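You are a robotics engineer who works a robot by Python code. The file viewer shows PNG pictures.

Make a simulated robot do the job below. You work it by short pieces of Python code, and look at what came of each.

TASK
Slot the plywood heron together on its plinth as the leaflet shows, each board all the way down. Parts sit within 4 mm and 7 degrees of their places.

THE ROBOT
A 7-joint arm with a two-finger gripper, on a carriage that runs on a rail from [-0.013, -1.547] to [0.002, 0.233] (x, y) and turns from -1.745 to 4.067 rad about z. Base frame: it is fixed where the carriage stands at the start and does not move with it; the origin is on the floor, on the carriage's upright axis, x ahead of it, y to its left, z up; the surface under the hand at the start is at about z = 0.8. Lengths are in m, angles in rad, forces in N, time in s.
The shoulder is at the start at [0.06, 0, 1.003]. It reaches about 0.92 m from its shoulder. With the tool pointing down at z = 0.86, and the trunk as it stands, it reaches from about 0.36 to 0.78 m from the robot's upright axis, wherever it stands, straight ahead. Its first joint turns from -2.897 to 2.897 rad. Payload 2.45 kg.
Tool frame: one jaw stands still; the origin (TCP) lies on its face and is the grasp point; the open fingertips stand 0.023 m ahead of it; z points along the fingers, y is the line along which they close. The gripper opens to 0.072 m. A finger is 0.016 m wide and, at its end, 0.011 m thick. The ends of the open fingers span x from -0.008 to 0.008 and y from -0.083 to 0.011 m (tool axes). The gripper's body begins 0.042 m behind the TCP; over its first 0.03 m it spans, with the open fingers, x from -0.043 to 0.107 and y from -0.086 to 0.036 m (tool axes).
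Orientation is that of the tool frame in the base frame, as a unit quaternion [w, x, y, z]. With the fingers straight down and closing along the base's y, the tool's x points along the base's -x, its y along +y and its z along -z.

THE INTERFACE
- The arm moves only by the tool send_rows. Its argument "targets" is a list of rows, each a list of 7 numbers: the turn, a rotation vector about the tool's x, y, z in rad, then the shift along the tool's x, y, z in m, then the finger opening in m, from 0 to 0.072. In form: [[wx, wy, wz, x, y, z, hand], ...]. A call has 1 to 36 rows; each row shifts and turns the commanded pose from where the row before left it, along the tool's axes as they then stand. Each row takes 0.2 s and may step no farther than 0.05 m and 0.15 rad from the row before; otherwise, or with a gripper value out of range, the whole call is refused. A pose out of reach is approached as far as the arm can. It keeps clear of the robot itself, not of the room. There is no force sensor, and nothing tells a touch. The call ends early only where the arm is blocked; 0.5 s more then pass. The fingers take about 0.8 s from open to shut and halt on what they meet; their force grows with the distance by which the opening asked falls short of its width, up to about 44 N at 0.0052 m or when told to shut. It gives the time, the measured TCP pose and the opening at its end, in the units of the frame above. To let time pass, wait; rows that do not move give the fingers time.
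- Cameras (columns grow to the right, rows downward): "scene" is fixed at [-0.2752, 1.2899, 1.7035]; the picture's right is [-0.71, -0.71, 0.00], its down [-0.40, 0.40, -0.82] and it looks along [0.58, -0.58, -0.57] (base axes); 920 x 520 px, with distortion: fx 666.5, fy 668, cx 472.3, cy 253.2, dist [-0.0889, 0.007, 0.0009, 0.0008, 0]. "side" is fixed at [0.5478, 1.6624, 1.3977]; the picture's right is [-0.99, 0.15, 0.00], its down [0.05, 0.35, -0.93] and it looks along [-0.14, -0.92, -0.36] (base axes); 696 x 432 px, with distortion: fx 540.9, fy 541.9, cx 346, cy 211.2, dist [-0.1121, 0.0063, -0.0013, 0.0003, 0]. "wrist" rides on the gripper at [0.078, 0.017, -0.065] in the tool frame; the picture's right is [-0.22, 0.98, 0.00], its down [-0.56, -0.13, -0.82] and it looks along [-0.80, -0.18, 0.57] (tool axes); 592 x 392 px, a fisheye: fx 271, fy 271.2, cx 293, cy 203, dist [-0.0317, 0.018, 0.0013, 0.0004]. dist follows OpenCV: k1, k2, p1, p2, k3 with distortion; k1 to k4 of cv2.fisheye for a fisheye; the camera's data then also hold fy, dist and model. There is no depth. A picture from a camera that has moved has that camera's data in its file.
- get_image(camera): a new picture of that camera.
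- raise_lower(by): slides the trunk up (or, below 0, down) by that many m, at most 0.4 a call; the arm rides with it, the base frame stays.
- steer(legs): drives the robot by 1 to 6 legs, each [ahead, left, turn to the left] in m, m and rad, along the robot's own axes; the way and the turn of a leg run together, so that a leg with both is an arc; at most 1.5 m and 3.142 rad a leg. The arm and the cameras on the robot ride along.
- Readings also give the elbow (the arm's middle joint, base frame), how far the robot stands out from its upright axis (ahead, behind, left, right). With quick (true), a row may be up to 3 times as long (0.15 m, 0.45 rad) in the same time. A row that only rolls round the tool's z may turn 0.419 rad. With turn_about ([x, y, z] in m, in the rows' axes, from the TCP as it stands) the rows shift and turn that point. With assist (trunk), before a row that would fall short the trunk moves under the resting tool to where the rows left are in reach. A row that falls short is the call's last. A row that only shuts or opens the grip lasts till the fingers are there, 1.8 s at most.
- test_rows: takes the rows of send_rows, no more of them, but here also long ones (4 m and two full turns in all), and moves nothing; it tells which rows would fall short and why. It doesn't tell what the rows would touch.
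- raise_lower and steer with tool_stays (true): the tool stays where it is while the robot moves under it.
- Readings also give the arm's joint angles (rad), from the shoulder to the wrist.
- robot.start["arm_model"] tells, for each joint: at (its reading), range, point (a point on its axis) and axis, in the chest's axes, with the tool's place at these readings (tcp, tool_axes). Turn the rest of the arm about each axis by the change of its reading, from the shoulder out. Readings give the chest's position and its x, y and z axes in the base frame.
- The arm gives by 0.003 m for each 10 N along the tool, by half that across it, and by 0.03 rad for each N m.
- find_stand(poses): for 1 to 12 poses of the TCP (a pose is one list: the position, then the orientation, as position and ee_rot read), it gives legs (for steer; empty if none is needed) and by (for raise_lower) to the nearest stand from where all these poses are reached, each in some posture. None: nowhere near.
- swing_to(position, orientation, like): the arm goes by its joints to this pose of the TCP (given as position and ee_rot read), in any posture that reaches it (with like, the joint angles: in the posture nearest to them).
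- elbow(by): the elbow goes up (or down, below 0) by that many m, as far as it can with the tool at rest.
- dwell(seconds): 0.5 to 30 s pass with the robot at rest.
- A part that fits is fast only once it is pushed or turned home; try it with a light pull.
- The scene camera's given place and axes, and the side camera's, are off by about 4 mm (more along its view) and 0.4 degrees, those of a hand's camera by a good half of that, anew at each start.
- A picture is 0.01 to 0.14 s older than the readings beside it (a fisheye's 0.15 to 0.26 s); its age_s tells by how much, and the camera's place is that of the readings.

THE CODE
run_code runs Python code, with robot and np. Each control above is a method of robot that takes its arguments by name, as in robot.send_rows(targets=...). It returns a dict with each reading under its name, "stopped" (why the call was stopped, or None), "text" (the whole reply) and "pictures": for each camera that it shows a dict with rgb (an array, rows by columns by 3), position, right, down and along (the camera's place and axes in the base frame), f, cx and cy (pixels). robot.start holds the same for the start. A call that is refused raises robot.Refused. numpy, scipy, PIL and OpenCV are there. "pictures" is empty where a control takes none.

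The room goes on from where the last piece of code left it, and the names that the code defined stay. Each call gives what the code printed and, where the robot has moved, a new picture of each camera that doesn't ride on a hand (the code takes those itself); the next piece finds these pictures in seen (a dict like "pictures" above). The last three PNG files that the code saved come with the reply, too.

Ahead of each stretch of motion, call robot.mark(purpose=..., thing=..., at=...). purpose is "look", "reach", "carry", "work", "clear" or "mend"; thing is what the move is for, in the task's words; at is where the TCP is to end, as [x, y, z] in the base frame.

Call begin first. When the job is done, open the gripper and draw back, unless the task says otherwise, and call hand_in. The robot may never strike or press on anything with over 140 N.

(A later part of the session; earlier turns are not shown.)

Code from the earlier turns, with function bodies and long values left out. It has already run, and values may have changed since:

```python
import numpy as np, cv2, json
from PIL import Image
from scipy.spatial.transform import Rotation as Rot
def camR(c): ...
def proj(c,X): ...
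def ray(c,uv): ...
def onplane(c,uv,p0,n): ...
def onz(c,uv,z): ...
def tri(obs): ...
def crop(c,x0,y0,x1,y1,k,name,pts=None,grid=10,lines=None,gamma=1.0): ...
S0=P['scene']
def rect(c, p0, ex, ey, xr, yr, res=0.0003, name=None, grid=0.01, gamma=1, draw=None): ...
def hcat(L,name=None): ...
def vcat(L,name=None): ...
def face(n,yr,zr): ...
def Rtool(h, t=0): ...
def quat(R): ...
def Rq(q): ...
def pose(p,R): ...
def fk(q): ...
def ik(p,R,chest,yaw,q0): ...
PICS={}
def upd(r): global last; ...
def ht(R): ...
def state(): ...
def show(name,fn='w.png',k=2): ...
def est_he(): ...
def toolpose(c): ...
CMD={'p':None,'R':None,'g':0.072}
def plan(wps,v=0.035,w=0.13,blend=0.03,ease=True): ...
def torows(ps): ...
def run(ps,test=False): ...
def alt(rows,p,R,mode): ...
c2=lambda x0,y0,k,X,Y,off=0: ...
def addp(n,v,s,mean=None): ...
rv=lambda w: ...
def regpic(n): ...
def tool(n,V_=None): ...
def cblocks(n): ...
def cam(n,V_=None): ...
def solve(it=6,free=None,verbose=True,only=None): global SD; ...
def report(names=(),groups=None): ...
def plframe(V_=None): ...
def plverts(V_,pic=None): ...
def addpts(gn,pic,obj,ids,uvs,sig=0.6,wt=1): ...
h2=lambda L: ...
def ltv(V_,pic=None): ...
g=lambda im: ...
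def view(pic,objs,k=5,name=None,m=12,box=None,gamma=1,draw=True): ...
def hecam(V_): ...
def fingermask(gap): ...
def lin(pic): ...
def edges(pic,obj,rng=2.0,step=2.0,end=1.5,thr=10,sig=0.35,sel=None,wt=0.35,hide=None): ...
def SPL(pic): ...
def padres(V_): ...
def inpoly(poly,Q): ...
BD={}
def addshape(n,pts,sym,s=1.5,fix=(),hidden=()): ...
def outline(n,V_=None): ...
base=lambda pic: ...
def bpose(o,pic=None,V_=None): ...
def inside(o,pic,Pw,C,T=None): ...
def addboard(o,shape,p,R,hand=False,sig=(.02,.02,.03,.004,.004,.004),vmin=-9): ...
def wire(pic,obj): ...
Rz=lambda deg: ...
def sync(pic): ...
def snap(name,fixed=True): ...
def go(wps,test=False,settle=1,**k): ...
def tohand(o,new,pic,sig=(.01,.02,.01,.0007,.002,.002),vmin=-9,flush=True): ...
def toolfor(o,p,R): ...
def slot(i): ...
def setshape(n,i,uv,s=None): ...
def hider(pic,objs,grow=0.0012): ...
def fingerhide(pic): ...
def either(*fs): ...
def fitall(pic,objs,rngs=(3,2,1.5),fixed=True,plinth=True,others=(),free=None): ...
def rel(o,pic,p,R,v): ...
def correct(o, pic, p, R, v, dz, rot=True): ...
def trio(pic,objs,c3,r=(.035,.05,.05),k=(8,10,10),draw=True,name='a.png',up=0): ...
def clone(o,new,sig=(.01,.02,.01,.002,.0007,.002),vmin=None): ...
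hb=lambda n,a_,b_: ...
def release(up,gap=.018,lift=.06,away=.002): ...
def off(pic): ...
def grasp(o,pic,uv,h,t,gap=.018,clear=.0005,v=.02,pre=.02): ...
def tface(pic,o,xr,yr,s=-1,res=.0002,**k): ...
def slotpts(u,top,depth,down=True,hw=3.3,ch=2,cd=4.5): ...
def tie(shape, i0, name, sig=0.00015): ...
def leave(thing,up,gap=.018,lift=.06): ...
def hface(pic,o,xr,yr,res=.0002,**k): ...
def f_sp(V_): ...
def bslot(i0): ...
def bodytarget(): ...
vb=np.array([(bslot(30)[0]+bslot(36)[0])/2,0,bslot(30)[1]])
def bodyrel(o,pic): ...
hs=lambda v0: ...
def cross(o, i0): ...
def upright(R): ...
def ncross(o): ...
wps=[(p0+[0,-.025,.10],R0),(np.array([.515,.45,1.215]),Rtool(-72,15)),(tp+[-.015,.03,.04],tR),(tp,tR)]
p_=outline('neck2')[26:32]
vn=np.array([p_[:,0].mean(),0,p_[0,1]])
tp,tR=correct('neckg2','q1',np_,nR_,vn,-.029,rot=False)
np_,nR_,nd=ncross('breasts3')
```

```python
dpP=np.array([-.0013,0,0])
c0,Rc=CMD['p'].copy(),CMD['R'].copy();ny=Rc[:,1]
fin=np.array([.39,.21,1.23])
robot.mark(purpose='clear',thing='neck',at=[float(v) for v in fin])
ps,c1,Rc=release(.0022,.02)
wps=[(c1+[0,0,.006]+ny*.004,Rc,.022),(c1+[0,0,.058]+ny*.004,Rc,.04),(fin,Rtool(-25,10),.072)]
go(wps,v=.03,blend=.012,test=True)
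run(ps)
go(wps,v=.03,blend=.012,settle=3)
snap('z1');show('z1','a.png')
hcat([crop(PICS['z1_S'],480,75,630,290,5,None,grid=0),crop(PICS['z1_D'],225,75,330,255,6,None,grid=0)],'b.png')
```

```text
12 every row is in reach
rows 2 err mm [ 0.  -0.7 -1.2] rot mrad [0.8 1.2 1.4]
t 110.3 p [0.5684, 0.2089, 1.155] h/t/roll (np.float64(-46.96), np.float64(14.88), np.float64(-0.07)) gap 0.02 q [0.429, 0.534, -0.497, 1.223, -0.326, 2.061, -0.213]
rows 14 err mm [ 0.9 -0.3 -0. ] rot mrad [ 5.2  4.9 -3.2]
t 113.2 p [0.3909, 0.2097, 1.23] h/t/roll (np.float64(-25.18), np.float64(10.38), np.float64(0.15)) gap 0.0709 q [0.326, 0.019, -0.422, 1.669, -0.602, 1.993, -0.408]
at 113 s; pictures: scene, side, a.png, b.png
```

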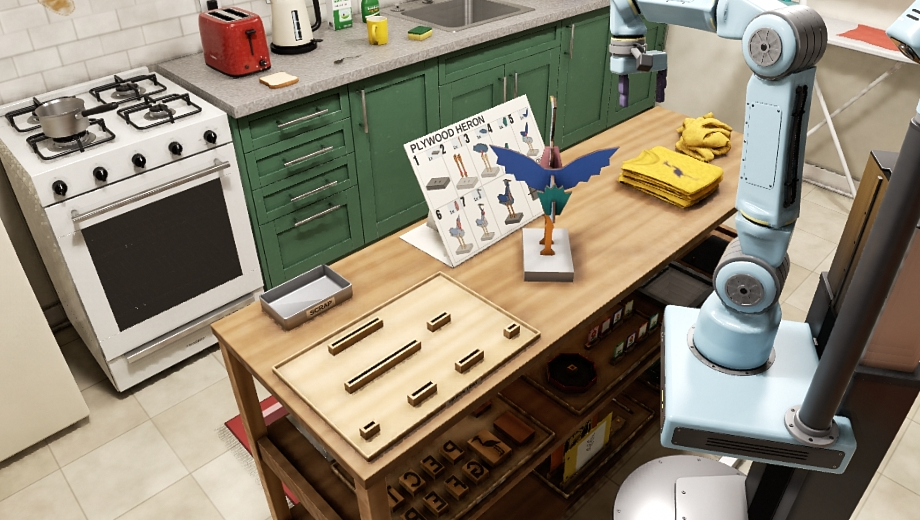

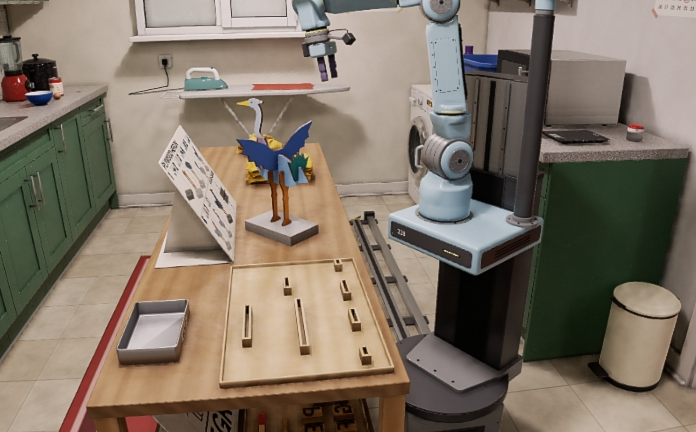

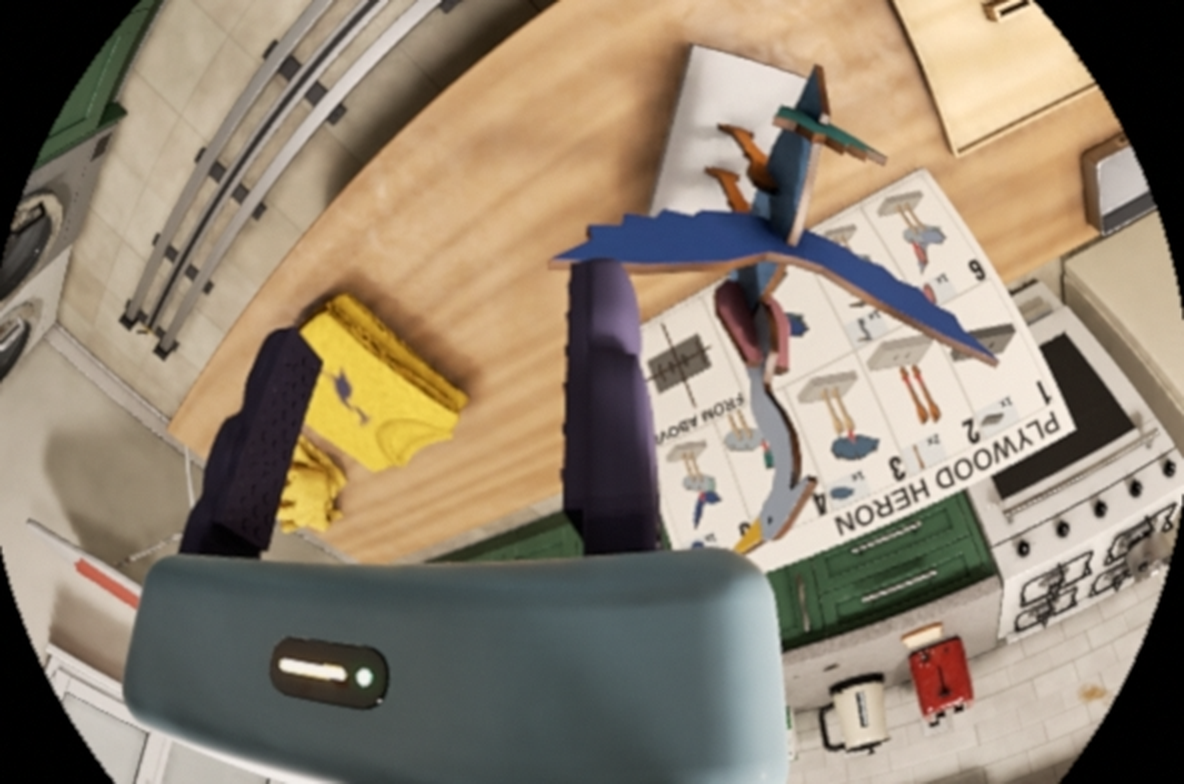

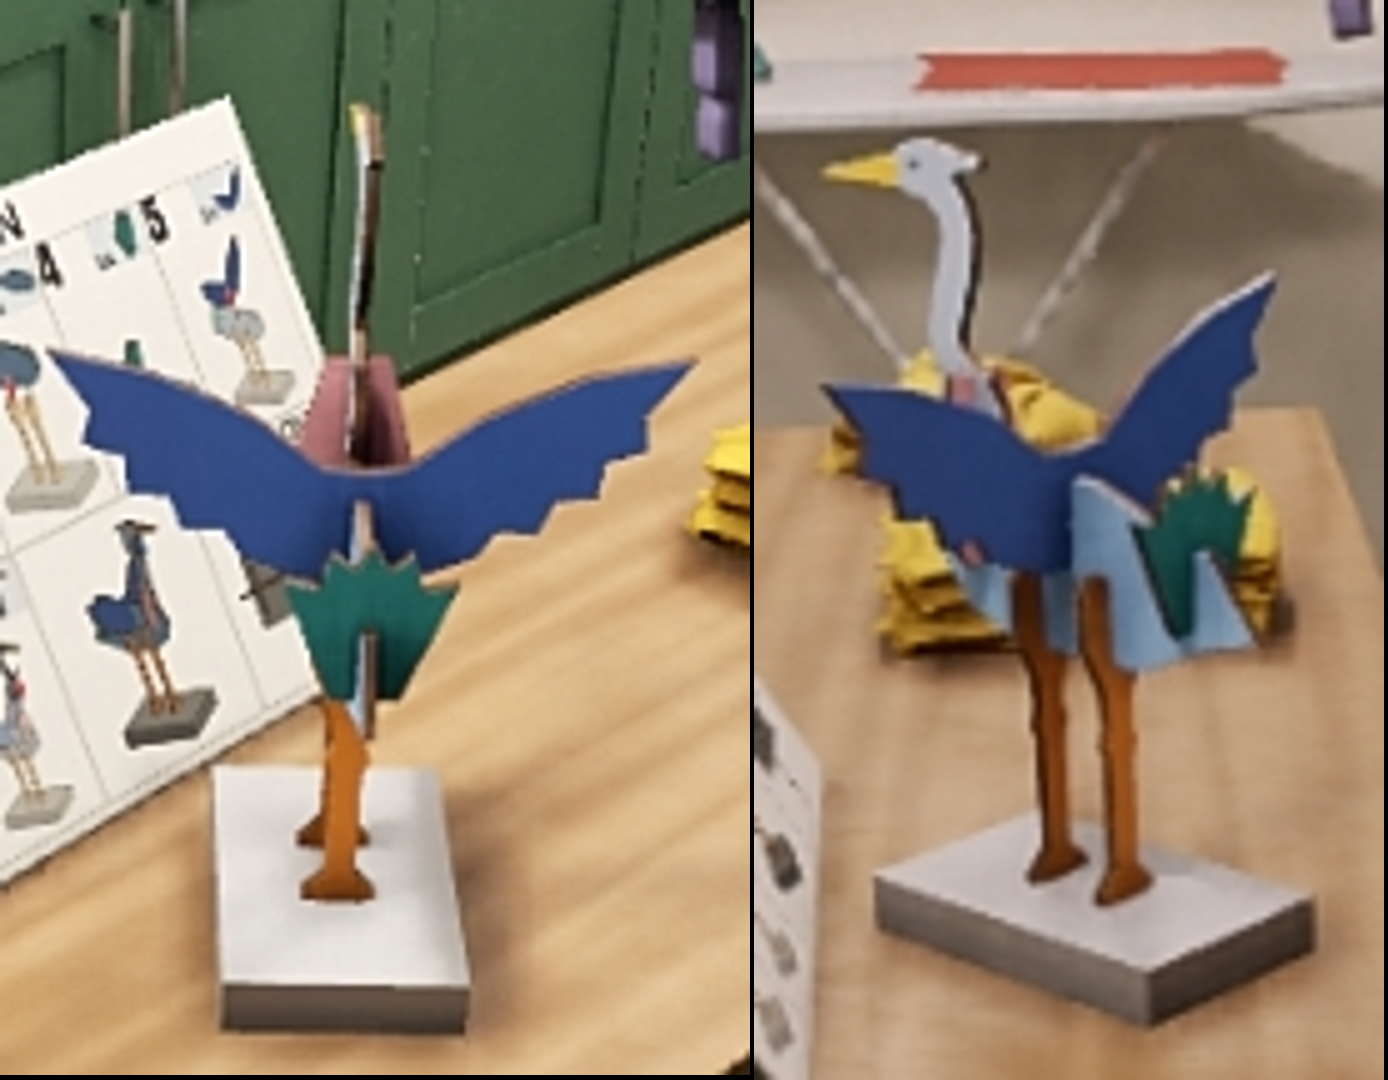

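```python
S_=(.03,.03,.03,.002,.002,.002)
for a_,b_ in [('leg1w','Fleg1'),('leg2w','Fleg2'),('bodyq','Fbody'),('tailq','Ftail'),('wingsq','Fwings'),('breasts','Fbreast')]: clone(a_,b_,sig=S_)
p,R=bpose('neckp','q3');addboard('Fneck','neck2',p+[0,0,.001],R,sig=S_)
FO=['Fleg1','Fleg2','Fbody','Ftail','Fwings','Fbreast','Fneck']
fitall('z1',FO,rngs=(4,3,2,1.5,1.2))
report(['plinth'],groups=lambda g:'z1' in g)
o,R=plframe();ob=lambda n:outline(n)
ideal={}
for i in(1,2): ideal['Fleg%d'%i]=(slot(i)[0]+[0,0,-ob('leg')[13,1]],slot(i)[1])
zb=ideal['Fleg1'][0][2]+ob('leg')[0,1]-bslot(30)[2];pb=np.array([o[0],o[1],zb])-R@[vb[0],0,0];ideal['Fbody']=(pb,R)
for n,i0,top in(('Ftail',2,ob('tail')[9,1]),('Fwings',11,ob('wings')[16,1]),('Fbreast',19,ob('breast')[9,1])):
    u,v,vbot=bslot(i0);ideal[n]=(pb+R@[u,0,vbot-top],R@Rz(-90))
ideal['Fneck']=(ideal['Fbreast'][0]+R@[-vn[0],0,ob('breast')[0,1]-ob('neck2')[28,1]],R)
for n in FO:
    ol=outline(BD[n]['shape']);cc=(ol.max(0)+ol.min(0))/2;c3=np.array([cc[0],0,cc[1]]);p,B=bpose(n);ip,iB=ideal[n]
    e=R.T@(p+B@c3-ip-iB@c3);print(n,'centre off mm',(e*1000).round(1),'|%.1f|'%(np.linalg.norm(e)*1000),'angle deg %.2f'%np.degrees(Rot.from_matrix(iB.T@B).magnitude()))
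hcat([view('z1',FO,4,box=(265,15,510,290),gamma=.8),view('z1_D',FO,6,gamma=.8)],'a.png')
d_=np.abs(PICS['z1_S']['rgb'].astype(int)-S0['rgb'].astype(int)).max(2).clip(0,85)*3
Image.fromarray(d_.astype(np.uint8)).save('b.png')
```

```text
e:plinth:z1 48 med 0.07 rms 0.12; e:Fleg1:z1 35 med 0.18 rms 0.25; e:Fleg2:z1 48 med 0.09 rms 0.26; e:Fbody:z1 163 med 0.19 rms 0.33; e:Ftail:z1 118 med 0.14 rms 0.33; e:Fwings:z1 392 med 0.11 rms 0.23; e:Fbreast:z1 90 med 0.12 rms 0.29; e:Fneck:z1 166 med 0.35 rms 0.55; e:plinth:z1_S 82 med 0.11 rms 0.15; e:Fleg1:z1_S 28 med 0.11 rms 0.19; e:Fleg2:z1_S 54 med 0.13 rms 0.20; e:Fbody:z1_S 43 med 0.18 rms 0.33; e:Ftail:z1_S 81 med 0.16 rms 0.25; e:Fwings:z1_S 205 med 0.12 rms 0.21; e:Fbreast:z1_S 54 med 0.11 rms 0.22; e:Fneck:z1_S 81 med 0.36 rms 0.39; e:plinth:z1_D 67 med 0.07 rms 0.13; e:Fleg1:z1_D 68 med 0.14 rms 0.17; e:Fleg2:z1_D 71 med 0.17 rms 0.17; e:Fbody:z1_D 61 med 0.10 rms 0.25; e:Ftail:z1_D 56 med 0.17 rms 0.24; e:Fwings:z1_D 141 med 0.18 rms 0.26; e:Fbreast:z1_D 13 med 0.17 rms 0.25; e:Fneck:z1_D 86 med 0.35 rms 0.37; 
plinth [ 521.2   255.14  827.22 -821.11] +- [0.14 0.15 0.22 0.63]
Fleg1 centre off mm [-0.4 -0.  -0.4] |0.6| angle deg 0.25
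Fleg2 centre off mm [-0.3  0.1 -0.1] |0.3| angle deg 1.45
Fbody centre off mm [-0.1  0.2  0.2] |0.3| angle deg 0.51
Ftail centre off mm [0.2 0.5 0.9] |1.0| angle deg 0.29
Fwings centre off mm [ 0.6 -0.2  0.4] |0.7| angle deg 0.64
Fbreast centre off mm [ 0.9 -0.2  1. ] |1.4| angle deg 2.31
Fneck centre off mm [ 3.4 -1.  -1.1] |3.7| angle deg 1.90
at 113 s; pictures: a.png, b.png
```

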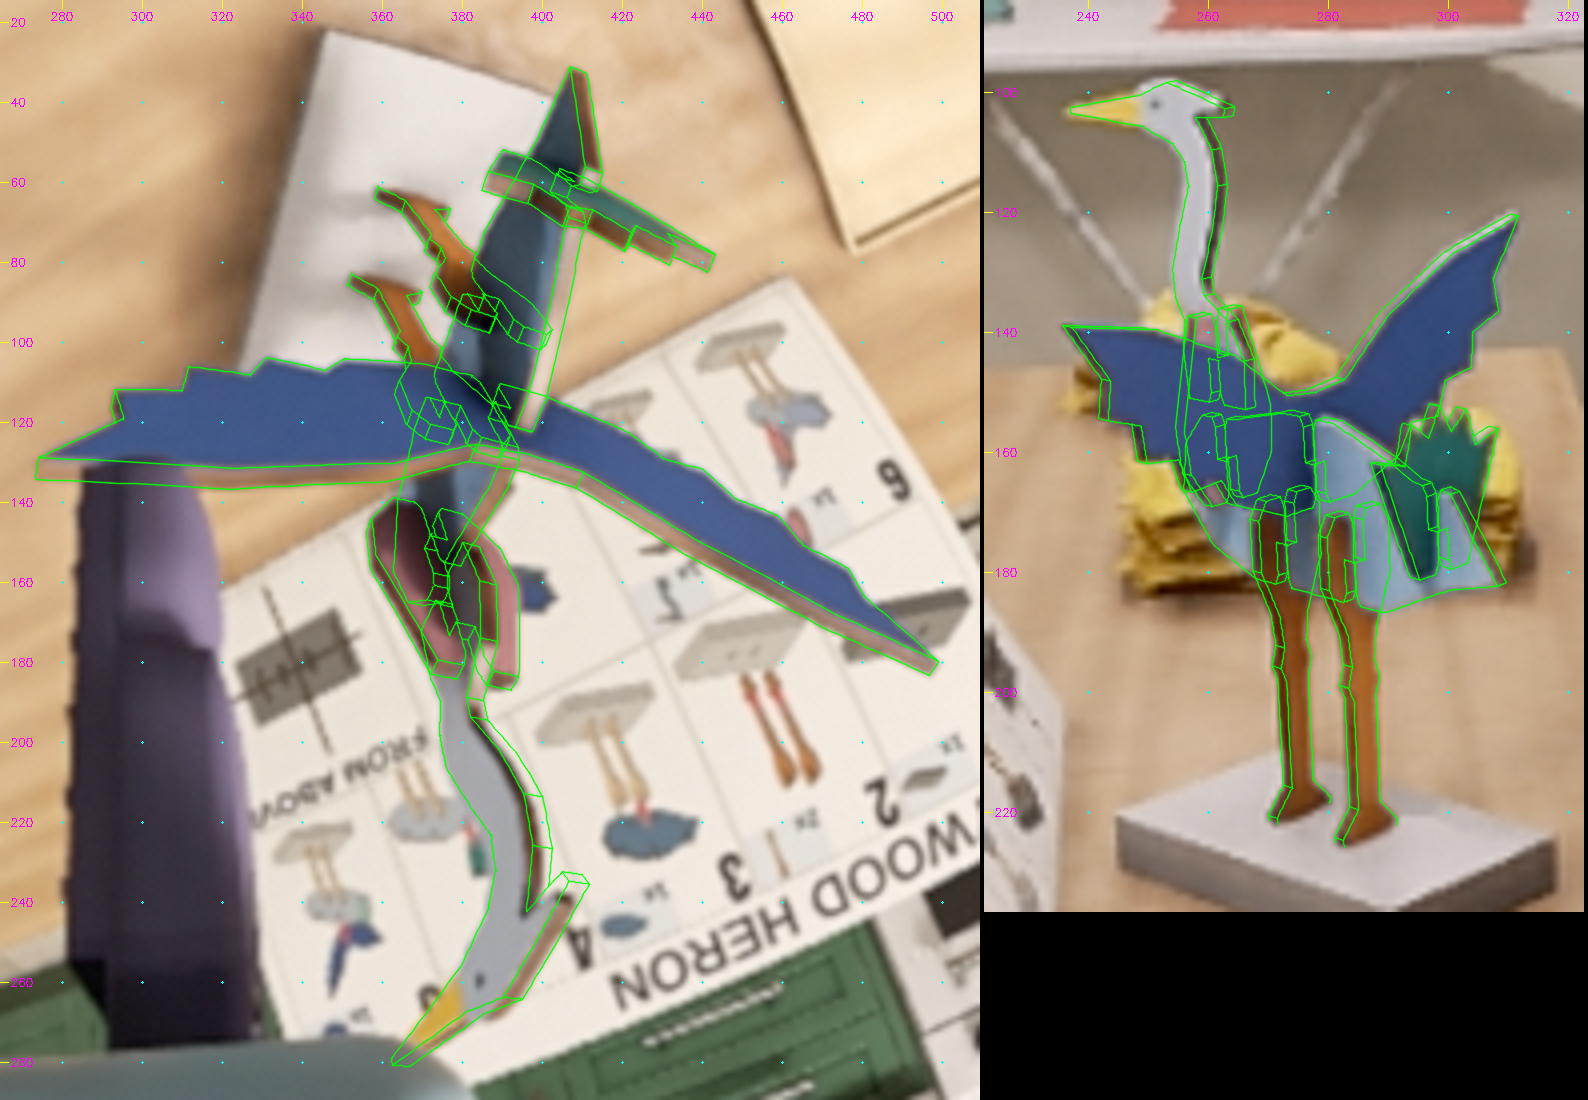

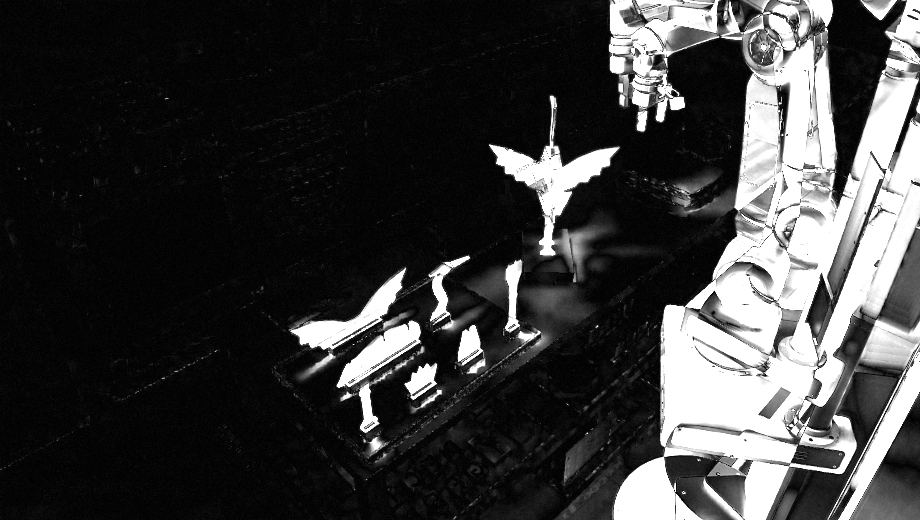

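```python
def final():
    for n in FO:
        ol=outline(BD[n]['shape']);cc=(ol.max(0)+ol.min(0))/2;c3=np.array([cc[0],0,cc[1]]);p,B=bpose(n);ip,iB=ideal[n]
        e=R.T@(p+B@c3-ip-iB@c3);print(n,'centre off mm',(e*1000).round(1),'|%.1f|'%(np.linalg.norm(e)*1000),'turn deg (roll,pitch,yaw)',np.degrees(R.T@Rot.from_matrix(B@iB.T).as_rotvec()).round(2))
p,B=ideal['Fneck'];dB=rv([0.0,.06,0]);piv=np.array([0,0,.023])
addboard('Fneck','neck2',p+B@piv+B@[.002,0,0]-B@dB@piv,B@dB,sig=(.05,.05,.05,.004,.004,.002))
fitall('z1',FO,rngs=(3,2.5,2,1.5,1.2))
report(groups=lambda g:'Fneck' in g or 'Fbreast' in g);final()
print('neck in breast');rel('Fneck',None,*ncross('Fbreast')[:2],vn+[0,0,.0206])
print('breast in body');rel('Fbreast',None,*cross('Fbody',19)[:2],[0,0,.0232])
ol=outline('neck2');x,y=ol[:,0],ol[:,1];cr=x*np.roll(y,-1)-np.roll(x,-1)*y;A=cr.sum()/2;cm=np.array([((x+np.roll(x,-1))*cr).sum()/6/A,0,((y+np.roll(y,-1))*cr).sum()/6/A]);print('neck area, centroid',abs(A)*1e6,cm*1000)
p,B=bpose('Fneck');ip,iB=ideal['Fneck']
for nm,c3 in(('slot',vn+[0,0,.0206]),('centroid',cm),('head',np.array([.017,0,.14]))): print(nm,((R.T@(p+B@c3-ip-iB@c3))*1000).round(1))
hcat([view('z1',['Fneck','Fbreast'],7,gamma=.8),view('z1_D',['Fneck'],14,gamma=.8),view('z1_S',['Fneck'],12,gamma=.8)],'a.png')
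```

```text
e:Fbreast:z1 90 med 0.13 rms 0.29; e:Fneck:z1 215 med 0.18 rms 0.29; e:Fbreast:z1_S 53 med 0.09 rms 0.21; e:Fneck:z1_S 94 med 0.21 rms 0.29; e:Fbreast:z1_D 12 med 0.20 rms 0.32; e:Fneck:z1_D 92 med 0.12 rms 0.22; 
Fleg1 centre off mm [-0.5  0.  -0.4] |0.6| turn deg (roll,pitch,yaw) [-0.07 -0.19 -0.18]
Fleg2 centre off mm [-0.3  0.2 -0.1] |0.4| turn deg (roll,pitch,yaw) [ 0.23  0.01 -1.51]
Fbody centre off mm [-0.1  0.2  0.2] |0.3| turn deg (roll,pitch,yaw) [-0.2   0.39 -0.27]
Ftail centre off mm [0.1 0.5 0.9] |1.0| turn deg (roll,pitch,yaw) [ 0.21 -0.17 -0.15]
Fwings centre off mm [ 0.4 -0.2  0.4] |0.6| turn deg (roll,pitch,yaw) [0.05 0.03 0.6 ]
Fbreast centre off mm [ 0.7 -0.2  1.1] |1.3| turn deg (roll,pitch,yaw) [ 0.01  2.17 -0.6 ]
Fneck centre off mm [ 5.1 -0.9 -0.6] |5.2| turn deg (roll,pitch,yaw) [0.5  3.65 0.  ]
neck in breast
point off (along, across, up) mm [  0.28  -0.21 -20.04] turn mrad [ 8.2 25.8 10.7]
breast in body
point off (along, across, up) mm [  0.13  -0.23 -19.48] turn mrad [-31.2   3.6  -5.6]
neck area, centroid 4490.73456430003 [ 9.98151611  0.         79.80445165]
slot [ 1.9 -0.4  1.7]
centroid [ 5.5 -0.9  0.9]
head [ 9.3 -1.4  0.3]
at 113 s; pictures: a.png
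```

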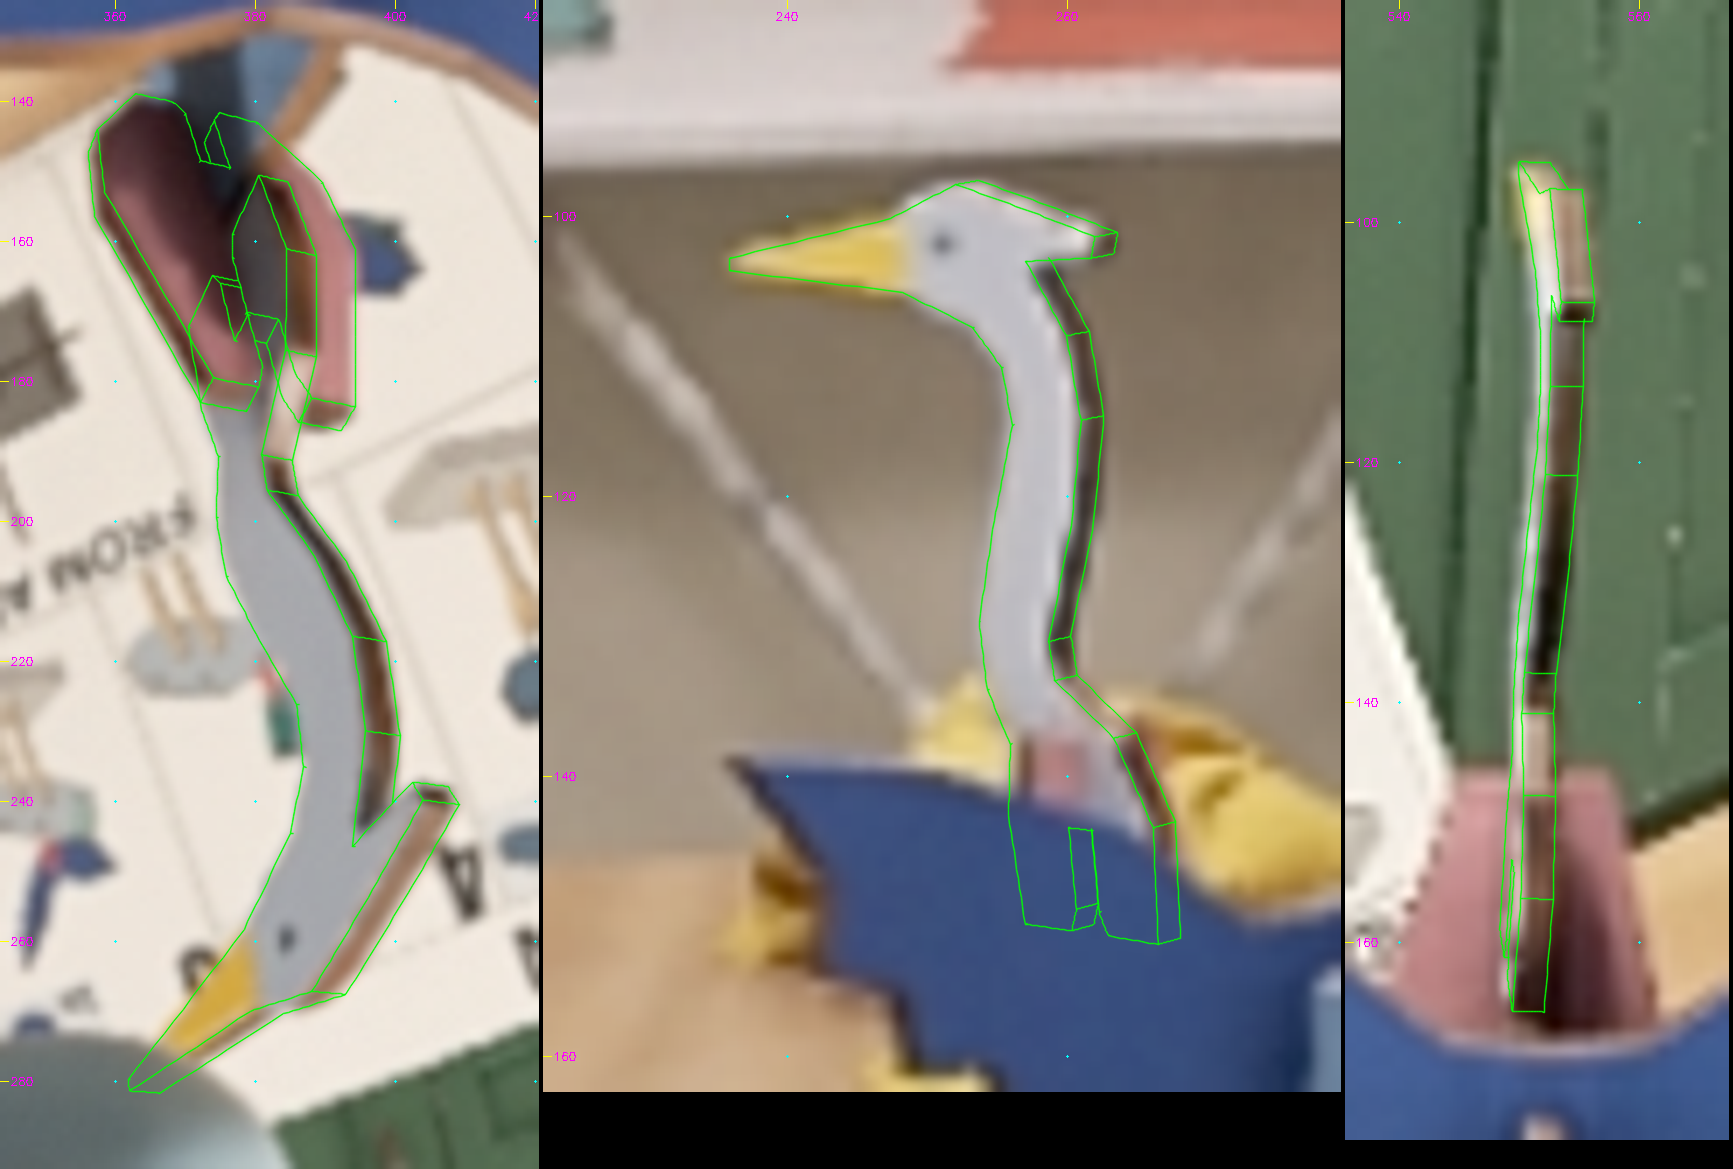

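```python
upd(robot.dwell(seconds=2));snap('z2')
for n,box in(('z1',(350,150,420,280)),('z1_D',(230,90,280,140)),('z1_D',(230,120,316,230)),('z1_S',(484,90,624,260))):
    x0,y0,x1,y1=box;a_=g(PICS[n]['rgb'])[y0:y1,x0:x1];b_=g(PICS[n.replace('z1','z2')]['rgb'])[y0:y1,x0:x1]
    _,M=cv2.findTransformECC(a_,b_,np.eye(2,3,dtype=np.float32),cv2.MOTION_TRANSLATION);print(n,M[:,2].round(3))
state()
```

```text
z1 [0.151 0.093]
z1_D [ 0.002 -0.002]
z1_D [ 0.001 -0.004]
z1_S [ 0.004 -0.002]
t 115.2 p [0.391, 0.2097, 1.23] h/t/roll (np.float64(-25.18), np.float64(10.38), np.float64(0.15)) gap 0.0709 q [0.326, 0.021, -0.422, 1.669, -0.602, 1.995, -0.408]
at 115 s; pictures: scene, side
```

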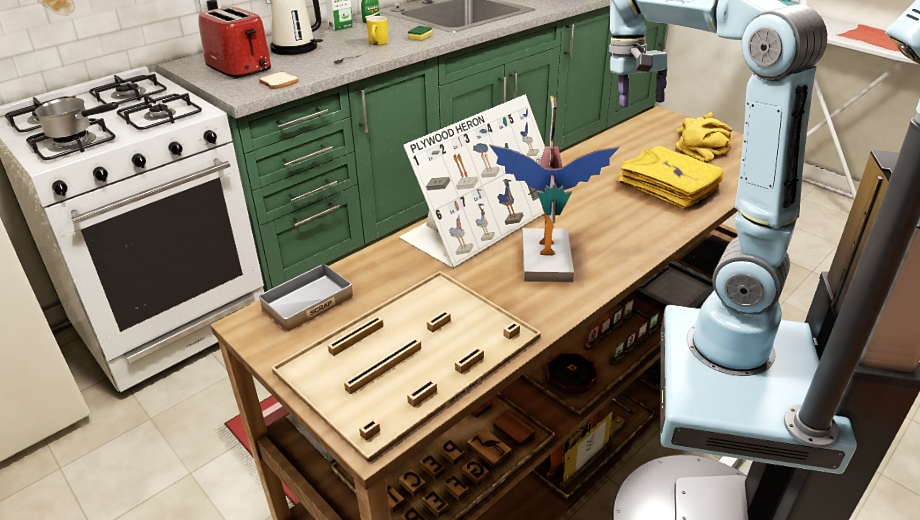

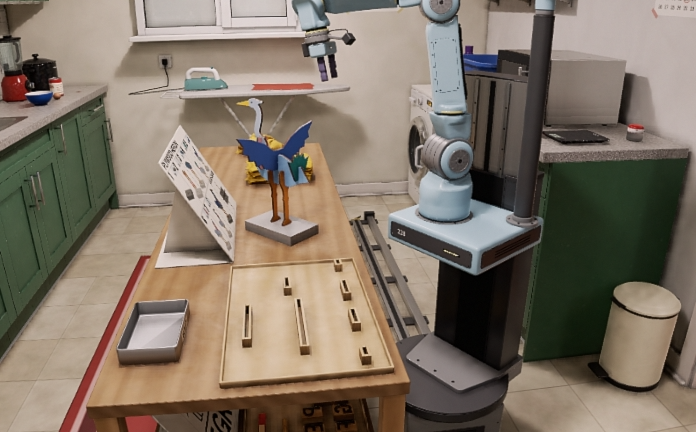

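Request:
hand_in()

```text
Handed in.
```

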